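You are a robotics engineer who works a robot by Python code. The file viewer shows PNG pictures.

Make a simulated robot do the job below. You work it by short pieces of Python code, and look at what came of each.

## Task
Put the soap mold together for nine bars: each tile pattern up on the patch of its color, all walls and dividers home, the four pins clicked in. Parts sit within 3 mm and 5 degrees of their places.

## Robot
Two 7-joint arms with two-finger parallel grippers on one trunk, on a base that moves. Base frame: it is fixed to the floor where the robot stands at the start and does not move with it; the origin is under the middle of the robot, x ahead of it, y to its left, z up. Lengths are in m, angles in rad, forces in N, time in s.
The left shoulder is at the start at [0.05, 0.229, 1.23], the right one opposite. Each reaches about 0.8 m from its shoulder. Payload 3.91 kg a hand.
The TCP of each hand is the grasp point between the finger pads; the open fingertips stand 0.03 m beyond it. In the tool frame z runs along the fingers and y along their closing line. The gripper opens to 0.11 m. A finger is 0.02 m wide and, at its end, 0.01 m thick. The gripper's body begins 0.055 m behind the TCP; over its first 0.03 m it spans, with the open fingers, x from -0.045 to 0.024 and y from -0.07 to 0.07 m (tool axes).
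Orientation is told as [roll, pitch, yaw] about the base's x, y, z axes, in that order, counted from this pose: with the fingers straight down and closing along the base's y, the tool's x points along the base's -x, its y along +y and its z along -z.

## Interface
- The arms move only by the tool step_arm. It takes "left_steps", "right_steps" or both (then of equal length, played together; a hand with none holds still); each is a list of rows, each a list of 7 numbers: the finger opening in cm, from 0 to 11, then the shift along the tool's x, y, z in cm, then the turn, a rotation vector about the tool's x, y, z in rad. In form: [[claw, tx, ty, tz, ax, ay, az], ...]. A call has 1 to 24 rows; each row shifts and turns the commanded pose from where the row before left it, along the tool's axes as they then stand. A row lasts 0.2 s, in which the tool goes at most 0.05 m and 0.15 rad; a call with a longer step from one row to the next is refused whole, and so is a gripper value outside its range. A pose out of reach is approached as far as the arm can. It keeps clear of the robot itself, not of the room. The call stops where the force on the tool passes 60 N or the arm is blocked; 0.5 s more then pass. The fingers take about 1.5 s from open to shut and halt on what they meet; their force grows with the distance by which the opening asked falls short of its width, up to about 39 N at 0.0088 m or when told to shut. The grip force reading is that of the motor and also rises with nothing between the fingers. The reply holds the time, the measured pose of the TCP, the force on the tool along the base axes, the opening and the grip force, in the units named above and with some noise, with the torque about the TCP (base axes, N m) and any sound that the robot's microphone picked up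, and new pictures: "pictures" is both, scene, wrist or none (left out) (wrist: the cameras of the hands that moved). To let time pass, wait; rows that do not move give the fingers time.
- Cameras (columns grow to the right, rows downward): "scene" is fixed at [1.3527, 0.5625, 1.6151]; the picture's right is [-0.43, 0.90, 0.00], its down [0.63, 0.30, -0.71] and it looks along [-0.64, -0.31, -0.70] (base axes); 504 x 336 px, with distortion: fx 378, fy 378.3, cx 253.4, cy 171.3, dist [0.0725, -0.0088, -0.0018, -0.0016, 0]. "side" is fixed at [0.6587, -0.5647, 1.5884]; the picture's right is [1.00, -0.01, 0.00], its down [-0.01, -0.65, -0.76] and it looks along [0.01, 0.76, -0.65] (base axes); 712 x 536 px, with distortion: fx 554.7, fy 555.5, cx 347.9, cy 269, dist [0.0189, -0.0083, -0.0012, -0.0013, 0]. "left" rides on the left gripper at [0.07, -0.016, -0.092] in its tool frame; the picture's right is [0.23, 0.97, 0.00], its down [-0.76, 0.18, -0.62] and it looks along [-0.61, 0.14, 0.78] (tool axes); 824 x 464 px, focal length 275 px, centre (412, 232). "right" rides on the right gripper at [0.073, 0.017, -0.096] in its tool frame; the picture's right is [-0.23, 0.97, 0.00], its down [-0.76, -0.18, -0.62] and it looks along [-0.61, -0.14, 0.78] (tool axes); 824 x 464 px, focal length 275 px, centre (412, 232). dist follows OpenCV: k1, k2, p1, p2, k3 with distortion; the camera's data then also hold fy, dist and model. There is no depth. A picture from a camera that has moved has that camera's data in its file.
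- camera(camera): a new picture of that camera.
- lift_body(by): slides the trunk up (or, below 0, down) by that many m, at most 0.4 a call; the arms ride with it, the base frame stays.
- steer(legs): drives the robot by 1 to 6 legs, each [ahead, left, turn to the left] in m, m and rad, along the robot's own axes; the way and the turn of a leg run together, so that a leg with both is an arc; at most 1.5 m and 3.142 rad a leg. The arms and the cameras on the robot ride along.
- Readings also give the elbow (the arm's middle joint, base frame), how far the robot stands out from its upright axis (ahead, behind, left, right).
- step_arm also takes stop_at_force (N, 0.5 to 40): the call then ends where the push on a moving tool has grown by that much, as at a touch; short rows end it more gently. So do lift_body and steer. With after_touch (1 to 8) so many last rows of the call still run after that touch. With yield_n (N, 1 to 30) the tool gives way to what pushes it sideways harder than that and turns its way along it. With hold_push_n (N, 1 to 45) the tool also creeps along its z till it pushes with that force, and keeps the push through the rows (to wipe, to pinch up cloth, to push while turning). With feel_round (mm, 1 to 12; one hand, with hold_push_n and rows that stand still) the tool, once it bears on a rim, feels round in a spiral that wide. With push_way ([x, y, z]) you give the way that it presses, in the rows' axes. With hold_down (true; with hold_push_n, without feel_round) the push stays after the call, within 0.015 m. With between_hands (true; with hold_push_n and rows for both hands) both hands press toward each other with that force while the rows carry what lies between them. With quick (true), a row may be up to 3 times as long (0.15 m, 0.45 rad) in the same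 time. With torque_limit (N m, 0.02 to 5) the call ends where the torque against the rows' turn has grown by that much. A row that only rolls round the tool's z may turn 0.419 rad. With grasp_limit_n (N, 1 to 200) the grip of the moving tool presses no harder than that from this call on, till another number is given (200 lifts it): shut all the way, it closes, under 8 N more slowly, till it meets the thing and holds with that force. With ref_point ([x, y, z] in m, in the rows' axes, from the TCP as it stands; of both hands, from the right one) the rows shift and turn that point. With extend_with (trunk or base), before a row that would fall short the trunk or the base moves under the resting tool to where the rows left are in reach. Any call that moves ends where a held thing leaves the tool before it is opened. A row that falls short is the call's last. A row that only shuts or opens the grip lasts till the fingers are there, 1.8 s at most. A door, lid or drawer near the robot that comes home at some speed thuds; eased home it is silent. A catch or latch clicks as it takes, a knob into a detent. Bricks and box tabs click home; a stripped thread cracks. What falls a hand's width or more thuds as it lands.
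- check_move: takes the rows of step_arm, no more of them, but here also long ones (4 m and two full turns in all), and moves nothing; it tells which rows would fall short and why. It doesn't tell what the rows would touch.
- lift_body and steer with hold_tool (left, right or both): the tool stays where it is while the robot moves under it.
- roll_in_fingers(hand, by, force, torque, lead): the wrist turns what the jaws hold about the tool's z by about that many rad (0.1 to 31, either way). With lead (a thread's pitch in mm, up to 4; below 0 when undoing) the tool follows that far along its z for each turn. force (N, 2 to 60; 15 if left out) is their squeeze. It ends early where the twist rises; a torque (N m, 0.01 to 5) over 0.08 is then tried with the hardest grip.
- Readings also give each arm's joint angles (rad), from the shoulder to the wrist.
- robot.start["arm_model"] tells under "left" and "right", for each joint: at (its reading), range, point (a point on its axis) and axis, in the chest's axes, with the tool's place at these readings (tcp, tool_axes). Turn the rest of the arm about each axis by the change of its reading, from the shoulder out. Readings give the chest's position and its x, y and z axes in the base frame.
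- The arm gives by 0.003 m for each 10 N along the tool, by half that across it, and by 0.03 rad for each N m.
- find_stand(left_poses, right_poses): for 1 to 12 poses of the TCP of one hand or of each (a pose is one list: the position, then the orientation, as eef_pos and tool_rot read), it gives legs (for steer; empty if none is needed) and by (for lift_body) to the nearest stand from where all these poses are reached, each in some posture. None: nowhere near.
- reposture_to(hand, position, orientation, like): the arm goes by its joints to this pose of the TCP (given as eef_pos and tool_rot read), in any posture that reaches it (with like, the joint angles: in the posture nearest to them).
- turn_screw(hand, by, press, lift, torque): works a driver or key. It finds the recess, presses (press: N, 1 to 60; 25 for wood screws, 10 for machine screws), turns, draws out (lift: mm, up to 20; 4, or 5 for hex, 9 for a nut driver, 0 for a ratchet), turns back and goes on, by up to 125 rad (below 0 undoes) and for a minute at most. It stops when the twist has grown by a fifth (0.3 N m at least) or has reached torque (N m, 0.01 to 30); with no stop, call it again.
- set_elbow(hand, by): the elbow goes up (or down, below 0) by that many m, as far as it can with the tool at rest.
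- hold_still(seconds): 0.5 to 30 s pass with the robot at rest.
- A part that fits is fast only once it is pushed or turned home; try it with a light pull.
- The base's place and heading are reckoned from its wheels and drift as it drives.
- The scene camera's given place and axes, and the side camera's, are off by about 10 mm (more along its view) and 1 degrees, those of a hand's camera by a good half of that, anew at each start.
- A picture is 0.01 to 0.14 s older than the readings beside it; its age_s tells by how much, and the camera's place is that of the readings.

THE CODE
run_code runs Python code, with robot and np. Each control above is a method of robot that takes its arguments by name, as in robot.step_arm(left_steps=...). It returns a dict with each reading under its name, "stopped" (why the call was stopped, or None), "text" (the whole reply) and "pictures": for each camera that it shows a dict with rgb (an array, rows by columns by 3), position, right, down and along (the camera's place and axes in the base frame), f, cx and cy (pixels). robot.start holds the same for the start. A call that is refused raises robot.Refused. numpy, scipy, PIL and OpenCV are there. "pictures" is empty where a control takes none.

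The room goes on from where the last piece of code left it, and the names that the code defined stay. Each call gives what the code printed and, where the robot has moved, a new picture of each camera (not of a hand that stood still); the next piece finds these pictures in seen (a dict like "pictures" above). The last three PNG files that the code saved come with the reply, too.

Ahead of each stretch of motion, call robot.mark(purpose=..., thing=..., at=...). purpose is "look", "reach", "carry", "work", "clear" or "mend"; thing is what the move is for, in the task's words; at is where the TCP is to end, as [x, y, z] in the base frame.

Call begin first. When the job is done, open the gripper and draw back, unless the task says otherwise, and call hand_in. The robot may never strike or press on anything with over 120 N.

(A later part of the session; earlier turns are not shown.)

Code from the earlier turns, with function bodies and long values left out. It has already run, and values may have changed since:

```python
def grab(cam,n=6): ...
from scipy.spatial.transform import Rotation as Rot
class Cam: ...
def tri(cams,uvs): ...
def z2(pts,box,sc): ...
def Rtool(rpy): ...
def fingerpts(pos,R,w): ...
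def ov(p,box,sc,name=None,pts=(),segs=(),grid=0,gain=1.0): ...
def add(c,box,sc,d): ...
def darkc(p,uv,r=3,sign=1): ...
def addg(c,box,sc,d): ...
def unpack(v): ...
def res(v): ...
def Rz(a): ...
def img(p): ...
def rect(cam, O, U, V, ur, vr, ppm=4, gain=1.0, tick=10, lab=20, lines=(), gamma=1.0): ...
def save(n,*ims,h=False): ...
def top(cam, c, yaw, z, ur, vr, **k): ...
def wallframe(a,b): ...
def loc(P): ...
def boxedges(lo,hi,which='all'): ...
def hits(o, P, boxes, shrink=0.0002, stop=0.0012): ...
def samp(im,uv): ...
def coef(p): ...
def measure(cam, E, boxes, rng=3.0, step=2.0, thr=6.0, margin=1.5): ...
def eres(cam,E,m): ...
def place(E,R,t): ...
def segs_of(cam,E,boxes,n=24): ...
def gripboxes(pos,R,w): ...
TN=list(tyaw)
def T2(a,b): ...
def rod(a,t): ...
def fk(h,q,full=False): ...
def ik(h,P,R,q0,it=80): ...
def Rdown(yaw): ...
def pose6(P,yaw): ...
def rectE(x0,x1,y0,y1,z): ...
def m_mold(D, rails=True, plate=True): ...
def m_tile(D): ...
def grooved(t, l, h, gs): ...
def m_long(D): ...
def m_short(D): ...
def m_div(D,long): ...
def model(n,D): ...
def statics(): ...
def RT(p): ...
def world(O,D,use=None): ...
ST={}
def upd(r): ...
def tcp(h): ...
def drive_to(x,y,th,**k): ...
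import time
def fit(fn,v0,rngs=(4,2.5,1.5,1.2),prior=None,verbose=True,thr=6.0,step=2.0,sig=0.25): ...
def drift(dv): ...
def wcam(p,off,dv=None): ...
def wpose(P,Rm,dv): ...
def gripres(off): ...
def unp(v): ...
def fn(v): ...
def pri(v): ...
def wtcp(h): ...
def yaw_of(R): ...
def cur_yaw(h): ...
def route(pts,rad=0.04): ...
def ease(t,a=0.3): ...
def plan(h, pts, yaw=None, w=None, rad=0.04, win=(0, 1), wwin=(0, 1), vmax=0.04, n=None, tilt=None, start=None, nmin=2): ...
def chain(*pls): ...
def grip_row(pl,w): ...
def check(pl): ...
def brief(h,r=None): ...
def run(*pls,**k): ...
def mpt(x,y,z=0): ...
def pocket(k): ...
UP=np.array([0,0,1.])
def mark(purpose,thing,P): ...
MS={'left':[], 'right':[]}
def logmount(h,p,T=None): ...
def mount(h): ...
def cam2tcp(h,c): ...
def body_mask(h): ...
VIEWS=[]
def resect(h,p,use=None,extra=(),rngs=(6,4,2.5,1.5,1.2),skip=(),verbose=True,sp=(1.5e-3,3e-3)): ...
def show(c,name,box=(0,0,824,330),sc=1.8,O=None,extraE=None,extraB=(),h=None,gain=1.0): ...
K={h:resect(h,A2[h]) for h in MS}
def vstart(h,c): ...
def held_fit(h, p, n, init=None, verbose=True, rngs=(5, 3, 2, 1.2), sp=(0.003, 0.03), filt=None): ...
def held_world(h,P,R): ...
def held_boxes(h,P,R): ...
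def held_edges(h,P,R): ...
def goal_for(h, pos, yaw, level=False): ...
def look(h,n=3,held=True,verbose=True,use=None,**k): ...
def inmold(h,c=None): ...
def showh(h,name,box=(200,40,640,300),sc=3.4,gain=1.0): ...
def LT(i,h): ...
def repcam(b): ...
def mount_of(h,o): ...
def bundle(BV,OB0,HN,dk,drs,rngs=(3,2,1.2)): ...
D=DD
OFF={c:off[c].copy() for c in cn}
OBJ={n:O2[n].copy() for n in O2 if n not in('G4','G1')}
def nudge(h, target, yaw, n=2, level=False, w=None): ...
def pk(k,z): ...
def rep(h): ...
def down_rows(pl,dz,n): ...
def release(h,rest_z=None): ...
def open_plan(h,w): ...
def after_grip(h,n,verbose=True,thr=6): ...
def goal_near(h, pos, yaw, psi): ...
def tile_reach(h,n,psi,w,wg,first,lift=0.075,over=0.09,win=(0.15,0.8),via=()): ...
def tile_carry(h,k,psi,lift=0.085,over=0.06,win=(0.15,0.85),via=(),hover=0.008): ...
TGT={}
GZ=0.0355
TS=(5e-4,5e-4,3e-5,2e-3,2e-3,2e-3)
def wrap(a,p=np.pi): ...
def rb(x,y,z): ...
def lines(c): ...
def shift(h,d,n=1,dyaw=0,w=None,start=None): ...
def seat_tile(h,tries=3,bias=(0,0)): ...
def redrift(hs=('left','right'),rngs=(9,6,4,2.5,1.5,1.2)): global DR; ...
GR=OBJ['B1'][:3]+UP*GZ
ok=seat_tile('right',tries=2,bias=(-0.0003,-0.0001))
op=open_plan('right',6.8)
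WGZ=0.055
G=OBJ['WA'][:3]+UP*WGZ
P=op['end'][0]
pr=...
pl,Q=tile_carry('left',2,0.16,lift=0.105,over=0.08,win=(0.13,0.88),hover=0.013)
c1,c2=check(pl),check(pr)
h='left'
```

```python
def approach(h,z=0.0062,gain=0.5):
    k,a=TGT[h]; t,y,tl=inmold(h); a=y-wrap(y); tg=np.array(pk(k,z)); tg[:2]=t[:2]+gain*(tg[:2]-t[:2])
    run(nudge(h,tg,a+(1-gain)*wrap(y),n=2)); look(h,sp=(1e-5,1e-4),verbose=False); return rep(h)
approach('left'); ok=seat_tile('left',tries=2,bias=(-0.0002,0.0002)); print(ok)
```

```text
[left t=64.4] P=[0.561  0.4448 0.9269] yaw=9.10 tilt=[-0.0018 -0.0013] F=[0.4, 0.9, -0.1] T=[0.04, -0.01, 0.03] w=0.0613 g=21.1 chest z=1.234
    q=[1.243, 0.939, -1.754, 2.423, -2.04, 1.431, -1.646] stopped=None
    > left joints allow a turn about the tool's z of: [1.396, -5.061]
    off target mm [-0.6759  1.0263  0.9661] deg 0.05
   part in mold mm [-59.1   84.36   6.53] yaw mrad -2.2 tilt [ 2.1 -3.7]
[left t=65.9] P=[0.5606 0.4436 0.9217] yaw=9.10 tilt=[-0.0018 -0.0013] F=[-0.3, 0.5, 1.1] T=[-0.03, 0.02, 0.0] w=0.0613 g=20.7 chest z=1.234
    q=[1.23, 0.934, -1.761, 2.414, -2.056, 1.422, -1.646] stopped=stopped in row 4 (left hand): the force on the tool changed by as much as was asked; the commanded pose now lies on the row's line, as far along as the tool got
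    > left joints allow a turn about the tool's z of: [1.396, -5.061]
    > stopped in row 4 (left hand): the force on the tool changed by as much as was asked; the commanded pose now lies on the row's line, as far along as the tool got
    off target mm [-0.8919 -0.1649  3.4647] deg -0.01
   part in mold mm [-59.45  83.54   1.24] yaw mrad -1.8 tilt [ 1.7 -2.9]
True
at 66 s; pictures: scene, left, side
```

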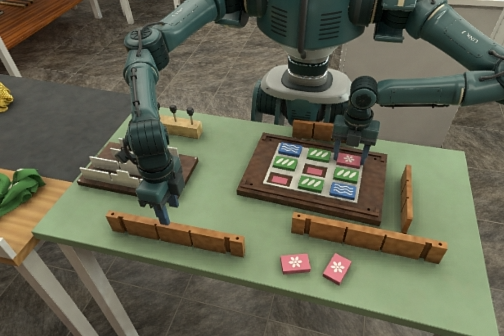

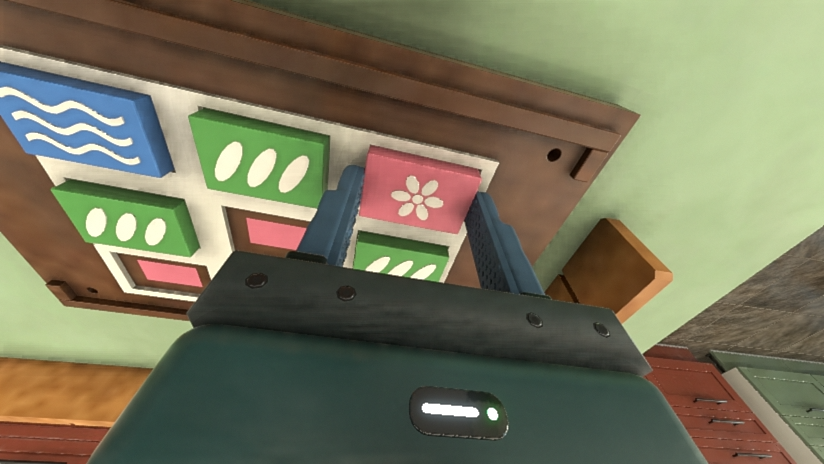

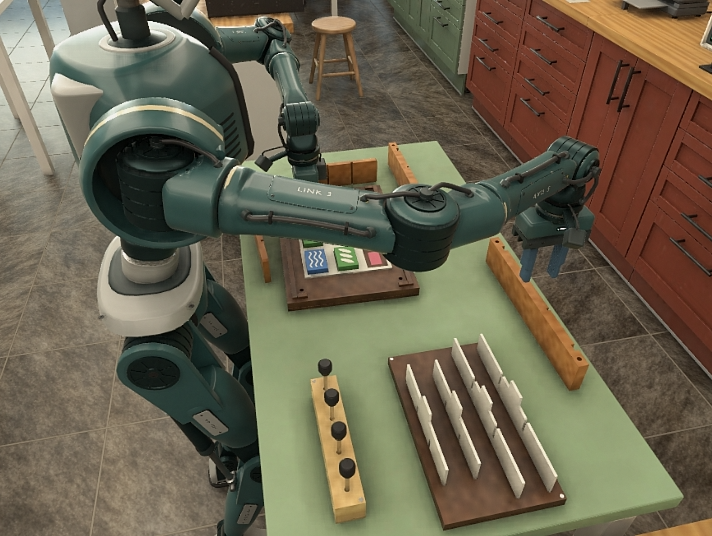

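```python
h='left'; op=open_plan(h,6.8); release(h)
pl,G=tile_reach(h,'P2',OBJ['P2'][3],7.8,5.6,op,lift=0.07,over=0.10,win=(0.08,0.8))
c1=check(pl); print(len(pl['rows']),c1); assert c1.startswith('every')
mark('reach','pink tile',G)
r=run(pl); after_grip(h,'P2'); assert 0.058<ST['left_gripper_width']<0.063
pl,Q=tile_carry(h,4,0.16,lift=0.105,over=0.07,win=(0.17,0.9),hover=0.013)
c1=check(pl); print(len(pl['rows']),c1); assert c1.startswith('every')
mark('carry','pink tile',Q)
r=run(pl); look(h,sp=TS); t,y,tl=rep(h)
if np.abs(t[:2]-pk(4,0)[:2]).max()<0.003 and t[2]>0.007: approach(h)
showh(h,'a.png',sc=2.5);
```

```text
24 every row is in reach
[left t=72.0] P=[0.8877 0.5162 0.8965] yaw=82.84 tilt=[ 0.0016 -0.0032] F=[0.0, 0.2, -0.5] T=[0.01, -0.02, 0.0] w=0.0613 g=22.6 chest z=1.2353
    q=[1.29, 0.335, -1.534, 0.862, -1.74, 1.354, -1.353] stopped=None
    > left joints allow a turn about the tool's z of: [1.571, -4.363]
    off target mm [0.1868 0.9288 0.6833] deg 0.11
  fit n,med px: [(1239, 0.15)]
   gripped P2 in tool mm [ 0.98  0.33 36.07] rot [ 1.9  1.8 -8.7] moved [-0.1  0.  -7.6] seen-read [ 0.1 -0.  -0.1]
21 every row is in reach
[left t=76.6] P=[0.6327 0.3695 0.9308] yaw=9.44 tilt=[-0.0007 -0.0021] F=[-0.3, -1.0, -0.7] T=[-0.03, 0.03, 0.02] w=0.0613 g=23.0 chest z=1.2354
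    q=[1.293, 0.583, -1.695, 2.143, -1.92, 1.47, -1.58] stopped=None
    > left joints allow a turn about the tool's z of: [1.396, -4.887]
    off target mm [-0.8003 -0.4486  0.0735] deg -0.06
  fit n,med px: [(223, 0.17)]
   held P2 t mm [ 0.87  0.22 36.05] change mm/mrad [ 0.1 -0.1  0.   0.2 -6.4 -3.8] sd [0.02 0.03 0.03 1.62 1.32 0.97]
  fit n,med px: [(2308, 0.24)]
   left seen-read TCP mm [ 0.42 -0.97  0.83] rot mrad [ 2.6 -0.8  1.4] cam off [-1.5 -1.6 -1.3 -1.   0.8  0.2]
   part in mold mm [-0.37 -1.4  13.91] yaw mrad -3.5 tilt [ 3.6 -7.9]
[left t=77.4] P=[0.6325 0.3695 0.9225] yaw=9.44 tilt=[-0.0007 -0.0021] F=[-0.6, 0.1, -1.0] T=[-0.01, -0.01, 0.03] w=0.0613 g=23.0 chest z=1.2354
    q=[1.276, 0.581, -1.709, 2.135, -1.943, 1.456, -1.583] stopped=None
    > left joints allow a turn about the tool's z of: [1.396, -4.887]
    off target mm [-0.6887  0.2504 -1.413 ] deg -0.16
   part in mold mm [-1.05 -0.76  5.02] yaw mrad -3.8 tilt [ 3.7 -7.5]
at 77 s; pictures: scene, left, side, a.png
```

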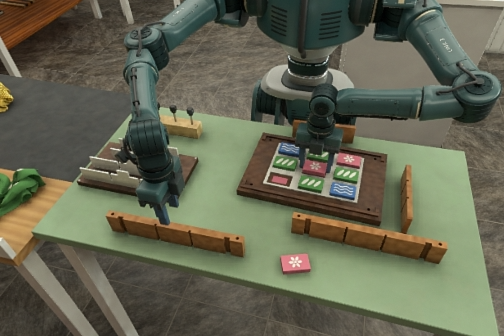

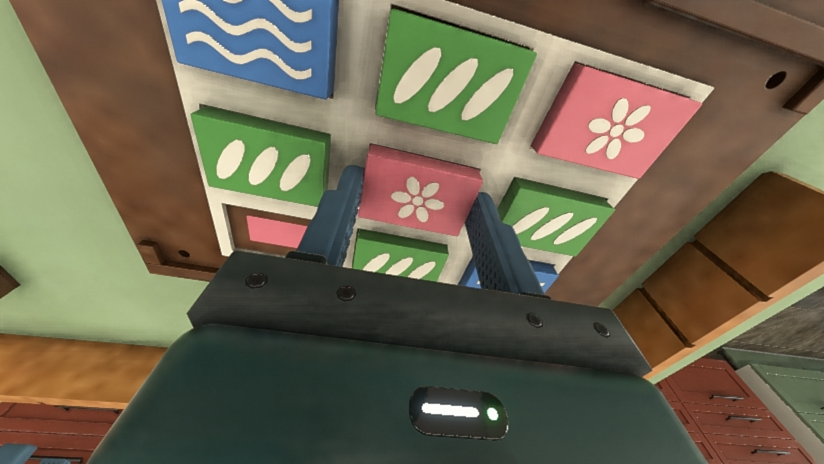

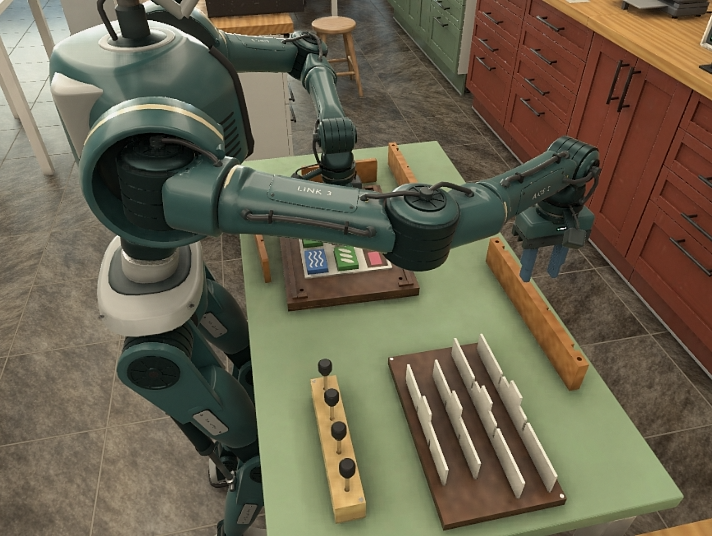

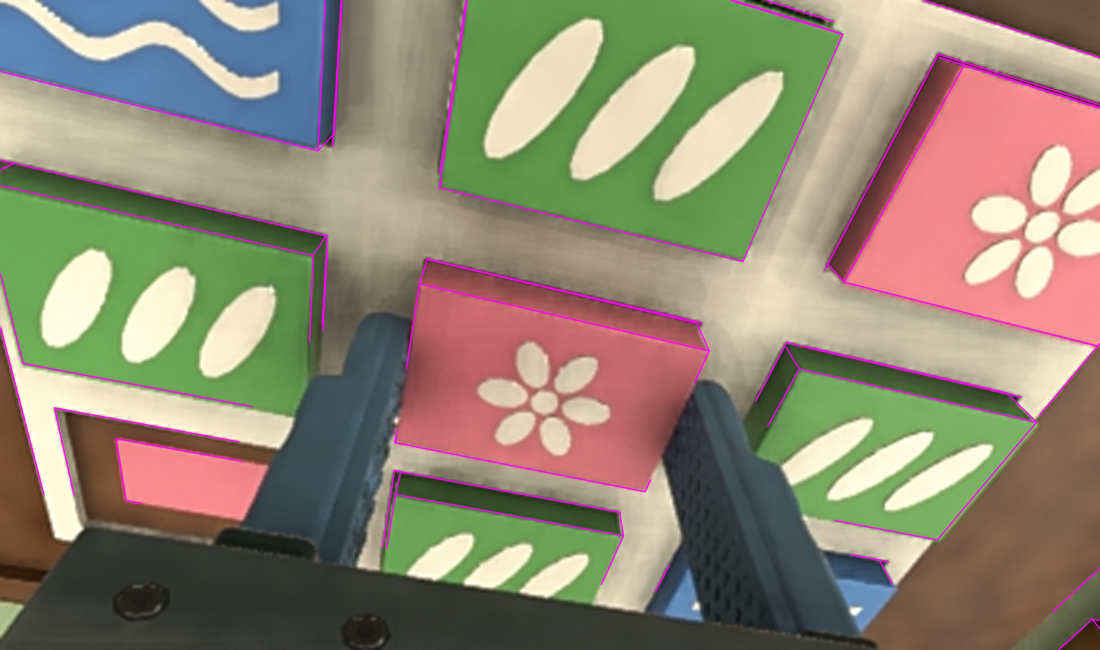

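```python
ok=seat_tile('left',tries=2,bias=(0,0.0003)); print(ok)
G=OBJ['P1'][:3]+UP*GZ; s=vstart(h,K[h])
a=plan(h,[s[0]+UP*0.07,G+UP*0.10,G],yaw=OBJ['P1'][3],start=s,win=(0.1,0.8),vmax=0.045); Q=pocket(6)+UP*GZ
b=plan(h,[G+UP*0.105,Q+UP*0.07,Q],yaw=OBJ['M'][3],start=a['end'],vmax=0.045,win=(0.17,0.9))
print(len(a['rows']),len(b['rows']),check(a),check(chain(a,b)))
```

```text
[left t=79.0] P=[0.6336 0.3723 0.9187] yaw=9.56 tilt=[-0.0007 -0.0021] F=[-0.4, 0.0, 0.7] T=[-0.04, 0.04, 0.03] w=0.0613 g=23.4 chest z=1.2354
    q=[1.271, 0.585, -1.714, 2.126, -1.951, 1.447, -1.59] stopped=stopped in row 4 (left hand): the force on the tool changed by as much as was asked; the commanded pose now lies on the row's line, as far along as the tool got
    > left joints allow a turn about the tool's z of: [1.396, -4.887]
    > stopped in row 4 (left hand): the force on the tool changed by as much as was asked; the commanded pose now lies on the row's line, as far along as the tool got
    off target mm [0.38   2.0407 2.4948] deg -0.16
   part in mold mm [0.28 0.37 0.9 ] yaw mrad -3.3 tilt [ 2.8 -7.6]
True
14 13 every row is in reach every row is in reach
at 79 s; pictures: scene, left, side
```

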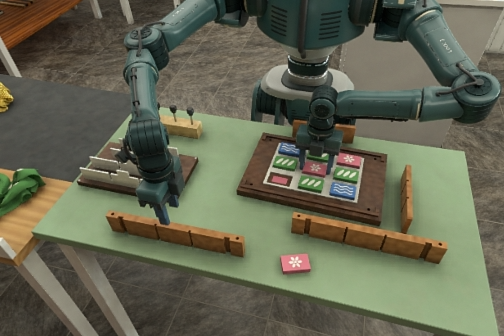

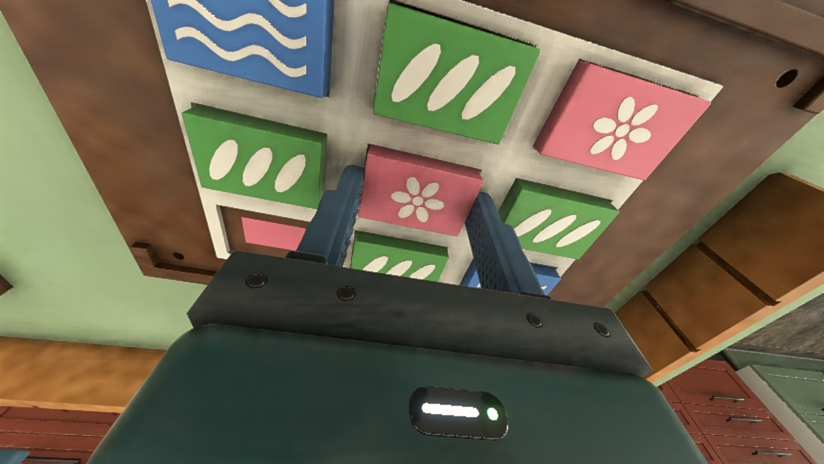

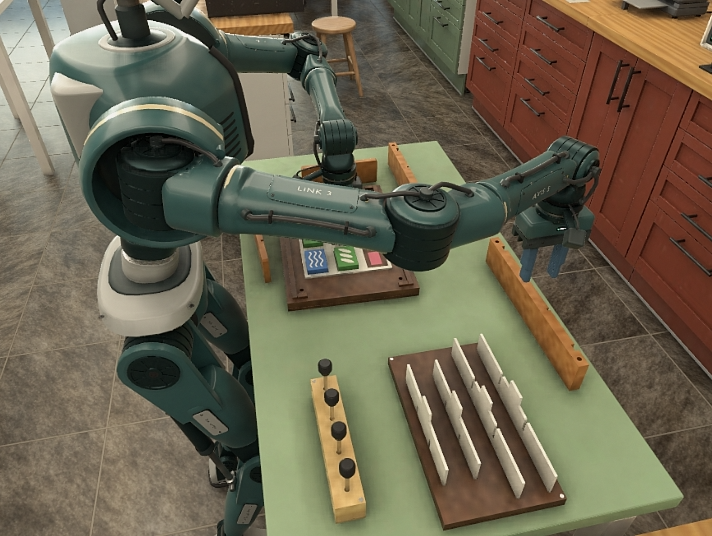

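```python
h='left'; op=open_plan(h,6.8); release(h)
pl,G=tile_reach(h,'P1',OBJ['P1'][3],7.8,5.6,op,lift=0.07,over=0.10,win=(0.15,0.8))
mark('reach','pink tile',G)
r=run(pl); after_grip(h,'P1'); assert 0.058<ST['left_gripper_width']<0.063
pl,Q=tile_carry(h,6,0.16,lift=0.105,over=0.075,win=(0.17,0.85),hover=0.014)
c1=check(pl); print(len(pl['rows']),c1); assert c1.startswith('every')
mark('carry','pink tile',Q)
r=run(pl); look(h,sp=TS); t,y,tl=rep(h)
if np.abs(t[:2]-pk(6,0)[:2]).max()<0.004 and t[2]>0.007: approach(h,z=0.0068,gain=0.7)
showh(h,'a.png',sc=2.5);
```

```text
[left t=83.0] P=[0.9148 0.4298 0.8955] yaw=31.73 tilt=[-0.0016  0.0026] F=[-0.8, -0.5, 0.7] T=[0.0, -0.02, 0.0] w=0.0613 g=19.2 chest z=1.2354
    q=[1.306, 0.047, -1.562, 0.579, -1.714, 1.351, -2.241] stopped=None
    > left joints allow a turn about the tool's z of: [0.698, -5.236]
    off target mm [-1.1556  2.4233 -0.3167] deg 0.34
  fit n,med px: [(1016, 0.15)]
   gripped P1 in tool mm [ 0.65  0.22 34.89] rot [ 0.3 -5.1  4.6] moved [-1.9  1.7  8.1] seen-read [ 0.  -0.4 -0.3]
13 every row is in reach
[left t=86.0] P=[0.707  0.297  0.9301] yaw=8.99 tilt=[ 0.0024 -0.0027] F=[-0.8, 0.3, -0.4] T=[0.03, 0.01, -0.01] w=0.0613 g=20.1 chest z=1.2354
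    q=[1.321, 0.276, -1.67, 1.77, -1.845, 1.459, -1.662] stopped=None
    > left joints allow a turn about the tool's z of: [1.396, -4.887]
    off target mm [ 2.3881  0.7986 -0.4479] deg 0.24
  fit n,med px: [(226, 0.14)]
   held P1 t mm [ 0.58  0.01 34.86] change mm/mrad [ 0.1 -0.2  0.   1.6 -4.1 -1.3] sd [0.02 0.03 0.03 1.57 1.31 0.95]
  fit n,med px: [(2446, 0.24)]
   left seen-read TCP mm [-0.55 -1.68 -0.9 ] rot mrad [ 0.9 -2.8 -2. ] cam off [-1.1 -1.6  0.2 -2.7 -0.6  1.5]
   part in mold mm [ 60.99 -85.36  12.68] yaw mrad 0.9 tilt [  4.2 -15.1]
[left t=86.7] P=[0.7041 0.297  0.923 ] yaw=8.99 tilt=[ 0.0024 -0.0027] F=[-0.1, 0.8, 0.4] T=[-0.01, 0.0, 0.03] w=0.0613 g=19.5 chest z=1.2354
    q=[1.312, 0.278, -1.679, 1.772, -1.855, 1.45, -1.658] stopped=None
    > left joints allow a turn about the tool's z of: [1.396, -5.061]
    off target mm [-0.8602  1.0079 -0.3175] deg 0.28
   part in mold mm [ 59.   -84.51   7.13] yaw mrad 1.1 tilt [  4.2 -14.3]
at 87 s; pictures: scene, left, side, a.png
```

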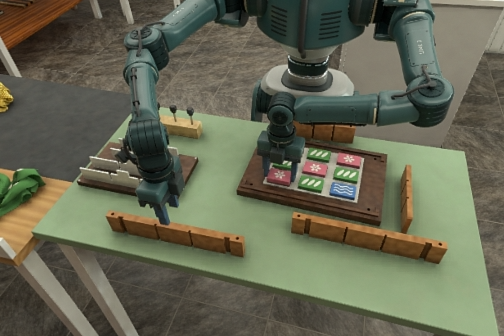

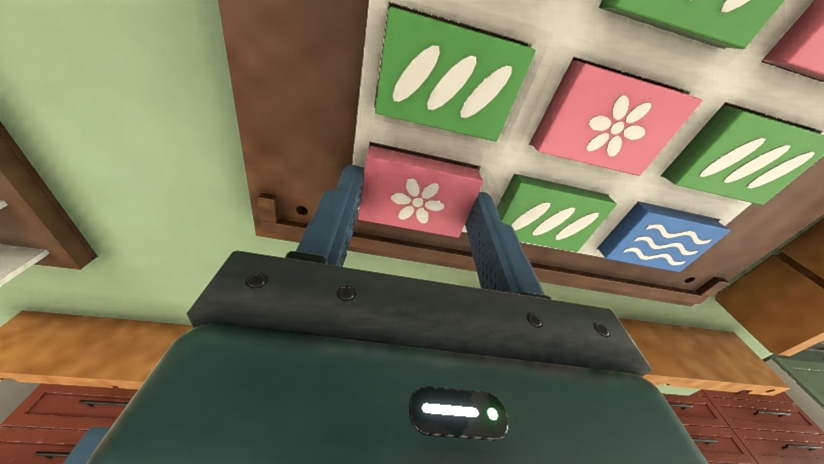

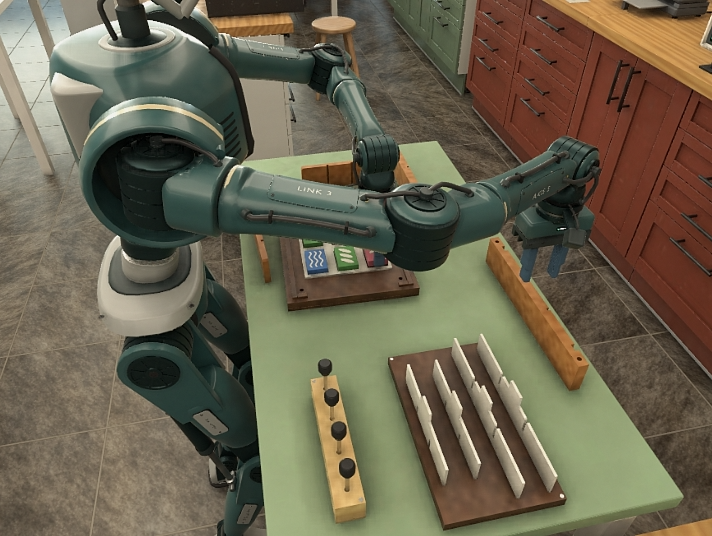

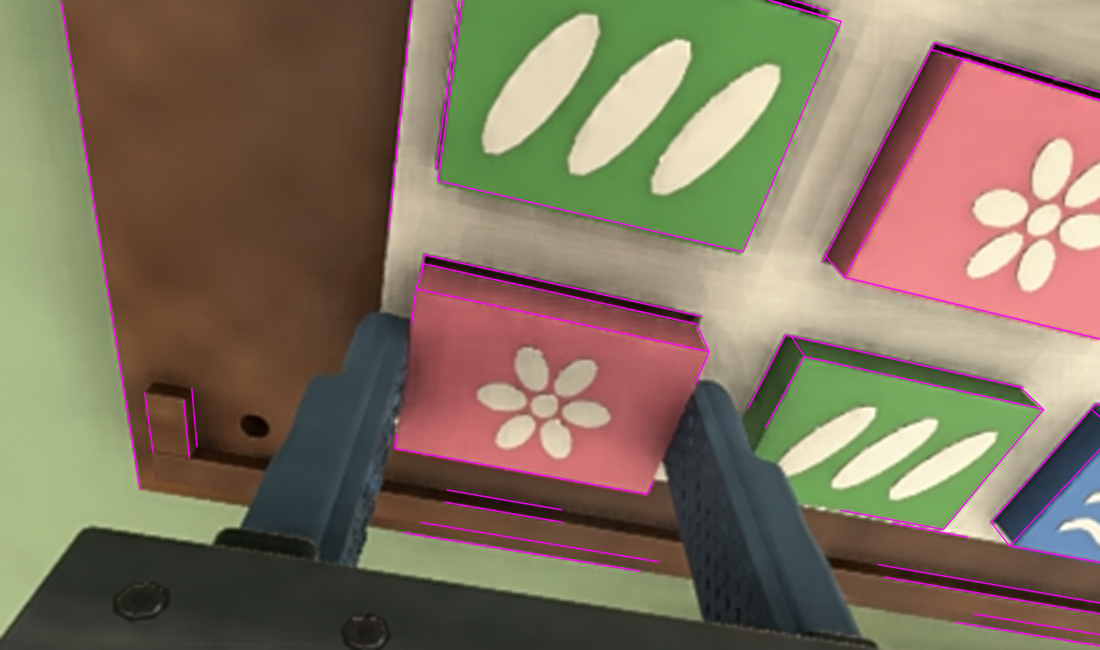

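```python
ok=seat_tile('left',tries=2,bias=(0,0.0)); print(ok)
G=OBJ['WB'][:3]+UP*WGZ; s=vstart(h,K[h]); psi=OBJ['WB'][3]+np.pi/2
a=plan(h,[s[0]+UP*0.07,G+UP*0.08,G],yaw=psi,start=s,win=(0.05,0.8),vmax=0.045); Q=mpt(0.096,0,WGZ)
b=plan(h,[G+UP*0.10,Q+UP*0.08,Q+UP*0.02],yaw=OBJ['M'][3]+1.5*np.pi,start=a['end'],vmax=0.045,win=(0.25,0.85))
print(len(a['rows']),len(b['rows']),check(a),check(chain(a,b)))
```

```text
[left t=87.9] P=[0.7049 0.298  0.9216] yaw=8.99 tilt=[ 0.0024 -0.0027] F=[0.9, -0.5, -0.8] T=[-0.01, -0.02, -0.01] w=0.0613 g=19.5 chest z=1.2354
    q=[1.307, 0.278, -1.684, 1.765, -1.862, 1.443, -1.662] stopped=stopped in row 4 (left hand): the force on the tool changed by as much as was asked; the commanded pose now lies on the row's line, as far along as the tool got
    > left joints allow a turn about the tool's z of: [1.396, -5.061]
    > stopped in row 4 (left hand): the force on the tool changed by as much as was asked; the commanded pose now lies on the row's line, as far along as the tool got
    off target mm [0.5651 1.7126 6.5922] deg 0.31
   part in mold mm [ 59.45 -84.39   3.37] yaw mrad 1.0 tilt [  4.2 -14.7]
[left t=89.5] P=[0.7049 0.2976 0.9171] yaw=8.99 tilt=[ 0.0024 -0.0027] F=[-0.5, -0.3, -0.2] T=[0.0, -0.01, -0.04] w=0.0613 g=19.8 chest z=1.2354
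    q=[1.304, 0.279, -1.688, 1.765, -1.866, 1.438, -1.663] stopped=stopped in row 4 (left hand): the force on the tool changed by as much as was asked; the commanded pose now lies on the row's line, as far along as the tool got
    > left joints allow a turn about the tool's z of: [1.396, -5.061]
    > stopped in row 4 (left hand): the force on the tool changed by as much as was asked; the commanded pose now lies on the row's line, as far along as the tool got
    off target mm [0.7032 1.2371 2.0857] deg 0.33
   part in mold mm [ 59.28 -83.52   0.96] yaw mrad 0.8 tilt [  3.4 -14. ]
True
25 64 every row is in reach every row is in reach
at 89 s; pictures: scene, left, side
```

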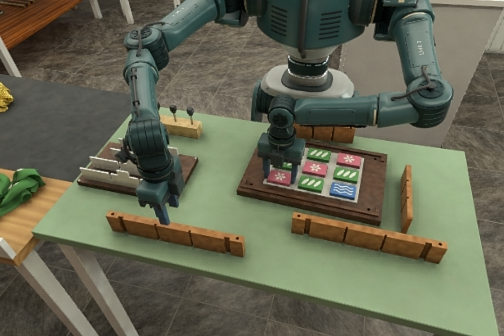

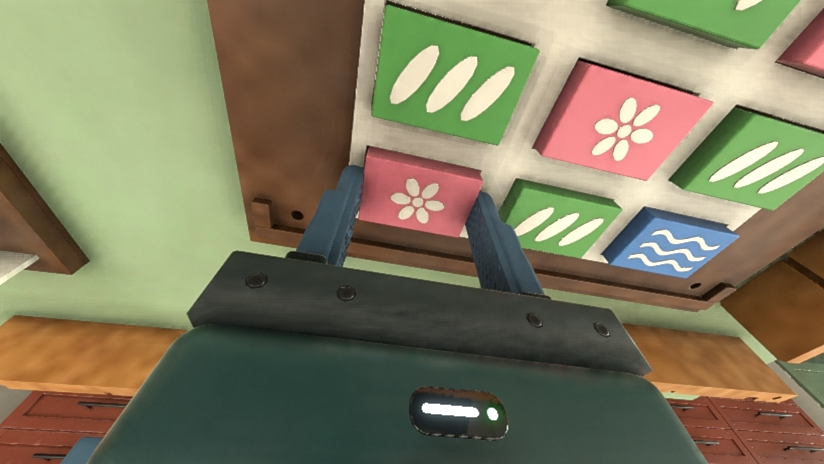

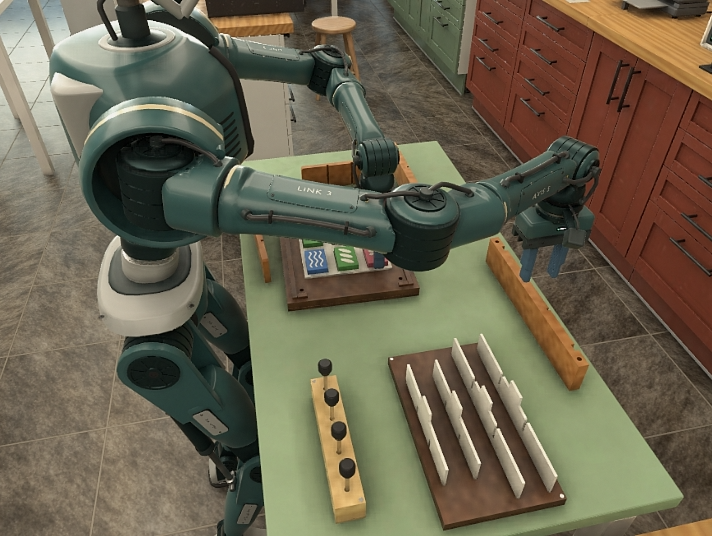

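```python
op=open_plan(h,6.8); release(h); P=op['end'][0]
pl=chain(op,plan(h,[P+UP*0.06,G+UP*0.085,G+UP*0.045],yaw=psi,w=4.0,start=op['end'],win=(0.06,0.95),wwin=(0.2,0.8),vmax=0.045,rad=0.03))
print(len(pl['rows'])); mark('reach','long wall',G)
r=run(pl)
look('left'); look('right')
FX={c:grab(c,3) for c in('scene','side')}
save('a.png',top(wcam(FX['scene'],OFF['scene']),OBJ['M'][:2],OBJ['M'][3],OBJ['M'][2]+D['th'],(-195,195),(-135,135),ppm=3,lines=[l for i in(-1,0,1) for j in(-1,0,1) for l in [((j*84+a*30.75,i*59+b*19.75),(j*84+c*30.75,i*59+d*19.75)) for a,b,c,d in((-1,-1,1,-1),(1,-1,1,1),(1,1,-1,1),(-1,1,-1,-1))]]))
showh('left','b.png',box=(0,0,824,330),sc=1.8);
```

```text
21
[left t=94.2] P=[0.7953 0.5481 0.9601] yaw=100.54 tilt=[-0.0039  0.0044] F=[0.8, 0.2, -0.4] T=[0.03, 0.04, -0.01] w=0.0403 g=0.0 chest z=1.2354
    q=[1.333, 0.73, -1.487, 1.494, -1.737, 1.485, -0.82] stopped=None
    > left joints allow a turn about the tool's z of: [2.094, -3.84]
    off target mm [-0.682   1.2706 -0.2167] deg -0.43
  fit n,med px: [(1991, 0.2)]
   left seen-read TCP mm [ 1.11 -0.66  0.84] rot mrad [ 3.  -2.6 -1.4] cam off [-0.8  0.  -0.5 -2.4 -3.9  0. ]
  fit n,med px: [(759, 0.26)]
   right seen-read TCP mm [ 0.33  0.83 -3.66] rot mrad [-10.8  13.6   0.5] cam off [-2.4  1.4  4.2 12.3  8.6  7.5]
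at 94 s; pictures: scene, left, side, a.png, b.png
```

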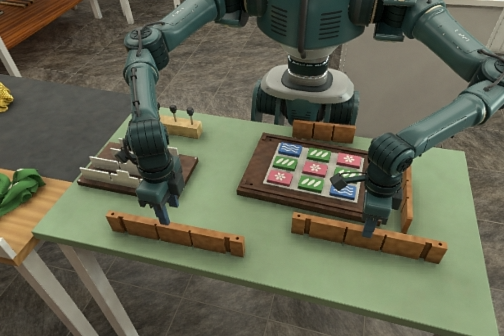

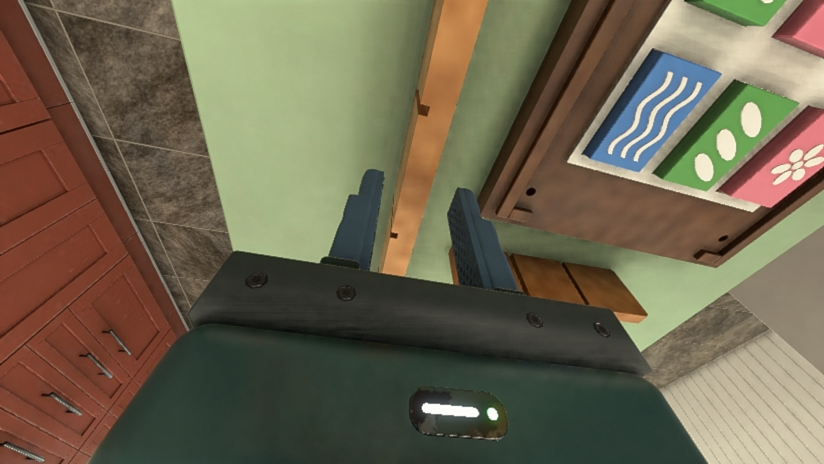

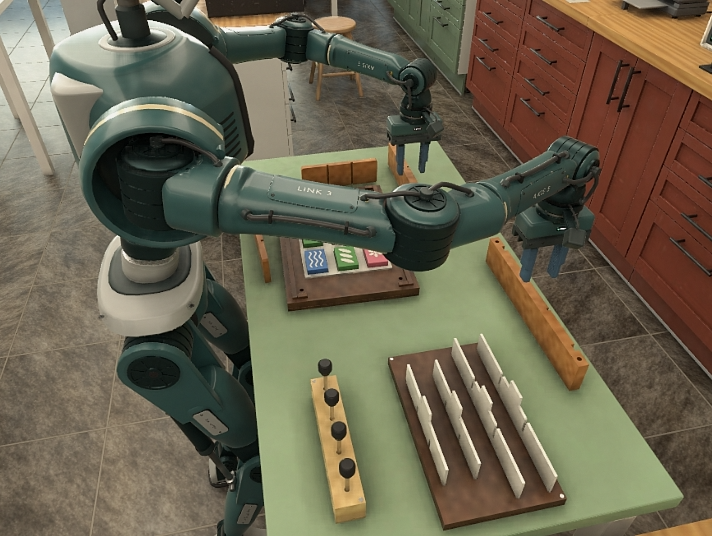

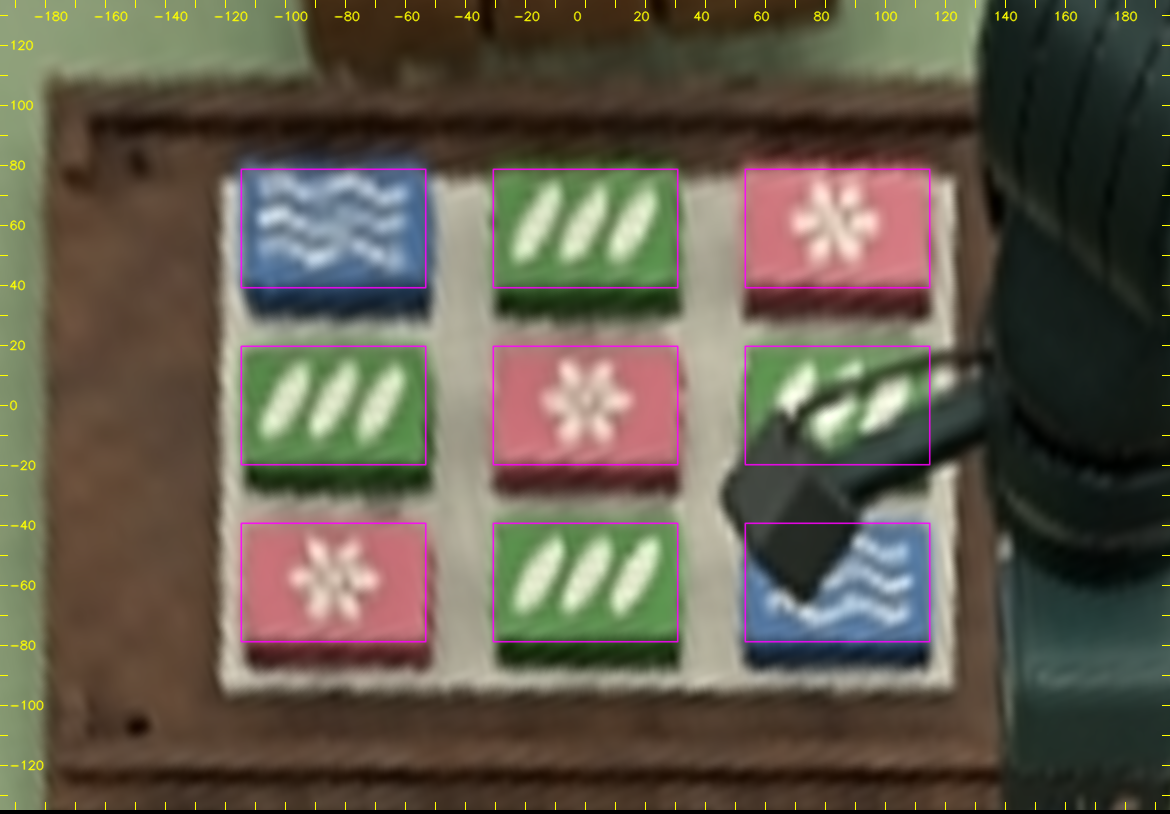

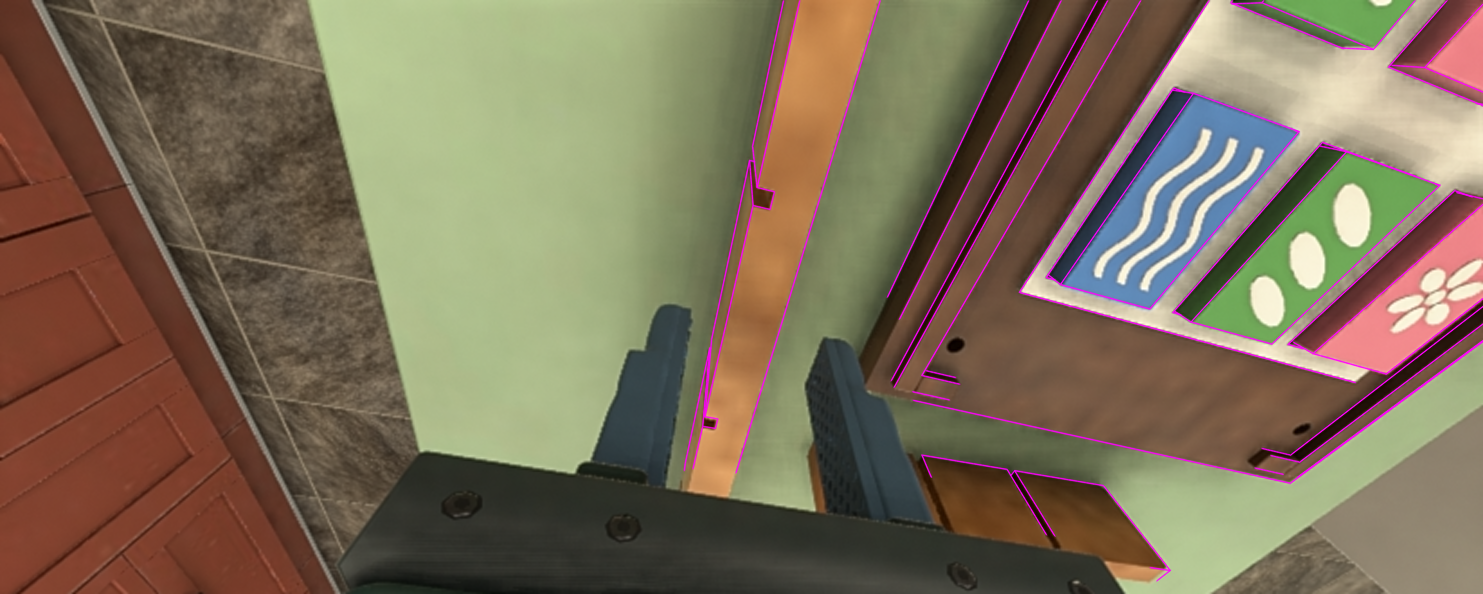

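```python
D.update(hx=0.0957,hy=0.153,hr=0.0035,whr=0.0037,why=0.153)
def circle(cx,cy,z,r,n=10):
    a=np.arange(n+1)*2*np.pi/n; r=r/np.cos(np.pi/n)**0.67
    return [((cx+r*np.cos(a[i]),cy+r*np.sin(a[i]),z),(cx+r*np.cos(a[i+1]),cy+r*np.sin(a[i+1]),z)) for i in range(n)]
_mm=m_mold
def m_mold2(D):
    E,B=_mm(D)
    for s in(-1,1):
        for t in(-1,1): E=E+circle(s*D['hx'],t*D['hy'],0,D['hr'],6)
    return E,B
def m_long2(D):
    E,B=m_long(D); return E+circle(0,D['why'],D['wh'],D['whr'],6)+circle(0,-D['why'],D['wh'],D['whr'],6),B
def model(n,D):
    return m_mold2(D) if n=='M' else m_long2(D) if n in('WA','WB') else m_short(D) if n[0]=='S' else m_div(D,n in('D3','D4')) if n[0]=='D' else m_tile(D)
def kincam(V):
    c=repcam(dict(h=V['h'],p=V['p'],T=V['T'])).moved(OFF[V['h']]); R,t=drift(V['DR']); return Cam(V['p'],R@c.R,R@c.t+t)
def refine(Vs,names,dk,rngs=(2.5,1.5,1.2),js=(1e-3,2e-3),same=0.003,step=4,dsig=0.001):
    global D
    D0=dict(D); O0={n:OBJ[n].copy() for n in names}; kc=[kincam(V) for V in Vs]
    j0=[np.r_[(V['c'].t-c.t)@c.R,Rot.from_matrix(c.R.T@V['c'].R).as_rotvec()] for V,c in zip(Vs,kc)]
    j0=[j if np.abs(j[3:]).max()<0.008 else 0*j for j in j0]
    def unp(v):
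        DD=dict(D0); DD.update(zip(dk,v[:len(dk)])); o=len(dk); O={k:x for k,x in OBJ.items()}
        for n in names: O[n]=O0[n].copy(); O[n][[0,1,3]]=v[o:o+3]; o+=3
        return DD,O,v[o:].reshape(-1,6)
    use=[[n for n in V['O'] if n in OBJ and np.linalg.norm(V['O'][n][:3]-OBJ[n][:3])<same] for V in Vs]
    occ=[]
    for V,u in zip(Vs,use):
        T=cam2tcp(V['h'],V['c']); b=gripboxes(*T,V['w']+0.001)+statics()
        for n in V['O']:
            if n not in u: R,t=RT(V['O'][n]); b+=[(R,t,lo,hi) for lo,hi in model(n,D)[1]]
        if V.get('held'):
            n,Ro,to=V['held']; b+=[(T[1]@Ro,T[0]+T[1]@to,np.array(lo)-0.002,np.array(hi)+0.002) for lo,hi in model(n,D)[1]]
        occ.append(b)
    def fn(v):
        DD,O,J=unp(v); mod={}
        for n in O:
            e,bb=model(n,DD); R,t=RT(O[n]); mod[n]=(place(e,R,t),[(R,t,lo,hi) for lo,hi in bb])
        return [(c.moved(j),np.concatenate([mod[n][0] for n in u]),oc+[x for n in u for x in mod[n][1]]) for c,j,u,oc in zip(kc,J,use,occ)]
    v0=np.r_[[D0[k] for k in dk],np.concatenate([O0[n][[0,1,3]] for n in names]) if names else [],np.ravel(j0)]
    nd=len(dk)+3*len(names); sg=np.r_[[dsig]*len(dk),np.tile([0.002,0.002,0.02],len(names))]
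    v=fit(fn,v0,rngs=rngs,prior=lambda v:np.r_[(v[:nd]-v0[:nd])/sg,v[nd:]/np.tile(np.repeat(js,3),len(Vs))],step=step,sig=0.5)
    return unp(v)
print([(i,V['h'][0],V['t']) for i,V in enumerate(VIEWS)])
Vs=[];seen_t=set()
for V in VIEWS[1:]:
    key=(V['h'],V['held'][0] if V.get('held') else None,bool(V.get('rest')))
    if key not in seen_t: seen_t.add(key); Vs.append(V)
print(len(Vs)); t0=time.time()
dk2=['bx','by','gh','gx','gy','px','py','ax','ay','rx','rx2','rh','ry','ry2','tw','tl','th','hx','hy','hr','wt','wh','wg','wgw','wgd','ngw','ngd','st','sl','sh','dt','dls','dll','dh']
DD,O3,J=refine(Vs,TN+['WA','WB','S1','S2','D1','D2','D3','D4'],dk2); print(time.time()-t0)
print({k:round(float(DD[k]*1e3),2) for k in dk2})
Rm,tm=RT(OBJ['M'])
for n in O3: print(n,((O3[n][:3]-tm)@Rm*1e3).round(2),round(float(wrap(O3[n][3]-OBJ['M'][3]))*1e3,1),((O3[n]-OBJ[n])*1e3).round(2))
for h in MS: print(h); print((np.array([j for j,V in zip(J,Vs) if V['h']==h])*1e3).round(1))
```

```text
[(0, 'l', 14.2), (1, 'l', 15.1), (2, 'l', 16.7), (3, 'l', 22.0), (4, 'r', 22.0), (5, 'r', 23.6), (6, 'r', 27.6), (7, 'l', 27.6), (8, 'l', 29.1), (9, 'r', 31.8), (10, 'r', 33.0), (11, 'r', 34.1), (12, 'r', 40.6), (13, 'r', 45.7), (14, 'r', 46.9), (15, 'l', 53.4), (16, 'r', 53.4), (17, 'r', 56.7), (18, 'r', 58.0), (19, 'r', 59.5), (20, 'l', 63.7), (21, 'l', 64.4), (22, 'l', 65.9), (23, 'l', 72.0), (24, 'l', 76.6), (25, 'l', 77.4), (26, 'l', 79.0), (27, 'l', 83.0), (28, 'l', 86.0), (29, 'l', 86.7), (30, 'l', 87.9), (31, 'l', 89.5), (32, 'l', 94.2), (33, 'r', 94.2)]
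18
  fit n,med px: [(1619, 0.12), (301, 0.25), (1860, 0.15), (894, 0.14), (1917, 0.15), (1439, 0.13), (207, 0.12), (1644, 0.13), (389, 0.13), (233, 0.08), (1630, 0.16), (1671, 0.18), (597, 0.11), (1819, 0.15), (566, 0.14), (1936, 0.18), (1553, 0.15), (626, 0.27)]
25.34708547592163
{'bx': 124.82, 'by': 184.92, 'gh': 4.01, 'gx': 86.0, 'gy': 123.57, 'px': 20.72, 'py': 31.72, 'ax': 11.05, 'ay': 20.09, 'rx': 105.79, 'rx2': 114.78, 'rh': 5.4, 'ry': 168.36, 'ry2': 177.68, 'tw': 19.89, 'tl': 30.8, 'th': 13.83, 'hx': 95.58, 'hy': 153.16, 'hr': 3.84, 'wt': 8.91, 'wh': 59.41, 'wg': 130.18, 'wgw': 6.58, 'wgd': 6.52, 'ngw': 2.55, 'ngd': 4.93, 'st': 5.94, 'sl': 92.09, 'sh': 59.43, 'dt': 2.04, 'dls': 90.77, 'dll': 128.44, 'dh': 49.44}
M [0. 0. 0.] 0.0 [0. 0. 0. 0.]
WA [ 303.47 -274.2   -21.34] 52.3 [ 0.09  0.13  0.   -1.96]
WB [189.29 149.07 -21.34] 35.4 [0.1  0.14 0.   1.15]
S1 [-166.31   -7.43  -21.34] 99.0 [ 0.04  0.21  0.   -4.7 ]
S2 [ 36.48 237.25 -21.34] -1532.5 [-0.1   0.06  0.    0.54]
D1 [  53.19 -478.73  -17.34] 37.6 [-0.07 -0.31  0.    0.47]
D2 [  98.2  -477.11  -17.34] 38.2 [-0.03 -0.38  0.    0.9 ]
D3 [ 143.17 -475.35  -17.34] 38.2 [-0.05 -0.45  0.    0.95]
D4 [ 188.28 -473.9   -17.34] 37.7 [ 0.21 -0.58  0.    0.04]
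G4 [ 0.64 84.44  0.  ] 1.3 [ 0.01  0.23  0.   -0.82]
G1 [-58.7   -0.05   0.  ] 5.7 [-0.23  0.03  0.   -0.05]
B2 [59.52 84.06  0.  ] -1.4 [-0.46  0.31  0.   -3.11]
G2 [  0.49 -83.76   0.  ] 4.2 [ 0.38  0.09  0.   -0.43]
G3 [58.56  0.49  0.  ] -3.9 [ 0.16 -0.26  0.   -0.95]
B1 [-59.76 -83.78   0.  ] 0.4 [-0.3   0.05  0.    0.1 ]
P3 [-59.17  83.38   0.  ] -0.2 [ 0.3  -0.12  0.    1.59]
P2 [0.29 0.14 0.  ] -2.5 [ 0.04 -0.22  0.    0.86]
P1 [ 59.36 -84.07   0.  ] 0.1 [ 0.16 -0.53  0.   -0.65]
left
[[ 0.2  0.6  0.3 -0.6  0.7  0.6]
 [ 0.8  0.9  0.7  0.2 -0.1  0.8]
 [-0.6  0.2  0.   0.1 -1.9 -1.2]
 [-0.7 -0.6 -0.4 -0.9 -0.4  1.9]
 [-0.4  0.1 -1.  -0.5 -0.5  2. ]
 [-0.2 -0.3  0.1 -1.1  0.7  1.2]
 [-1.2 -0.5 -1.  -1.2  0.8  0.3]
 [-0.2  0.  -0.4  1.5  0.5  1.5]
 [-1.1 -1.5 -0.  -1.9 -1.3  1.4]
 [-0.8  0.3 -0.7  0.1 -2.5 -0.7]]
right
[[-0.4  0.7  0.8 -0.7  0.6  0.6]
 [ 0.5  0.   0.5 -0.8  0.2  1.2]
 [ 0.3 -0.4  0.3 -1.2 -0.7 -0.2]
 [ 0.2  0.1  0.2  0.8  1.1  1.9]
 [ 0.6  1.1  0.1 -1.1  1.6 -0.2]
 [-0.9  1.1 -1.2  0.8 -0.4  1.6]
 [ 0.3 -0.7 -0.4 -1.2 -0.4  0. ]
 [-0.1 -0.4 -0.2  3.   0.4  3.6]]
at 94 s; pictures: none, as the robot has not moved
```

```python
D=DD; OBJ={n:o.copy() for n,o in O3.items()}
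h='left'; K[h]=resect(h,K[h].p)
G=OBJ['WB'][:3]+UP*WGZ
pl=plan(h,[G],yaw=OBJ['WB'][3]+np.pi/2,start=vstart(h,K[h]),n=4,win=(0,0.5)); pl=chain(pl,grip_row(pl,0.8))
mark('reach','long wall',G)
r=run(pl); after_grip(h,'WB'); showh(h,'a.png',box=(0,0,824,330),sc=1.8);
```

```text
fit n,med px: [(2078, 0.15)]
   left seen-read TCP mm [ 1.12 -0.31  0.87] rot mrad [ 1.  -2.6 -0.9] cam off [-1.1  0.5 -0.3 -0.6 -3.   0.1]
[left t=96.0] P=[0.7959 0.5473 0.9133] yaw=101.63 tilt=[ 0.0004 -0.002 ] F=[0.2, 0.3, 0.3] T=[0.03, 0.01, -0.06] w=0.0179 g=37.5 chest z=1.2354
    q=[1.257, 0.707, -1.515, 1.45, -1.792, 1.395, -0.812] stopped=None
    > left joints allow a turn about the tool's z of: [2.094, -3.84]
    off target mm [-0.1837  0.3289 -2.0167] deg 0.6
  fit n,med px: [(1217, 0.17)]
   gripped WB in tool mm [-0.24  0.5  52.83] rot [    2.4     1.8 -1574.2] moved [-0.9  0.2  4.5] seen-read [-0.4 -0.3 -0.2]
at 96 s; pictures: scene, left, side, a.png
```

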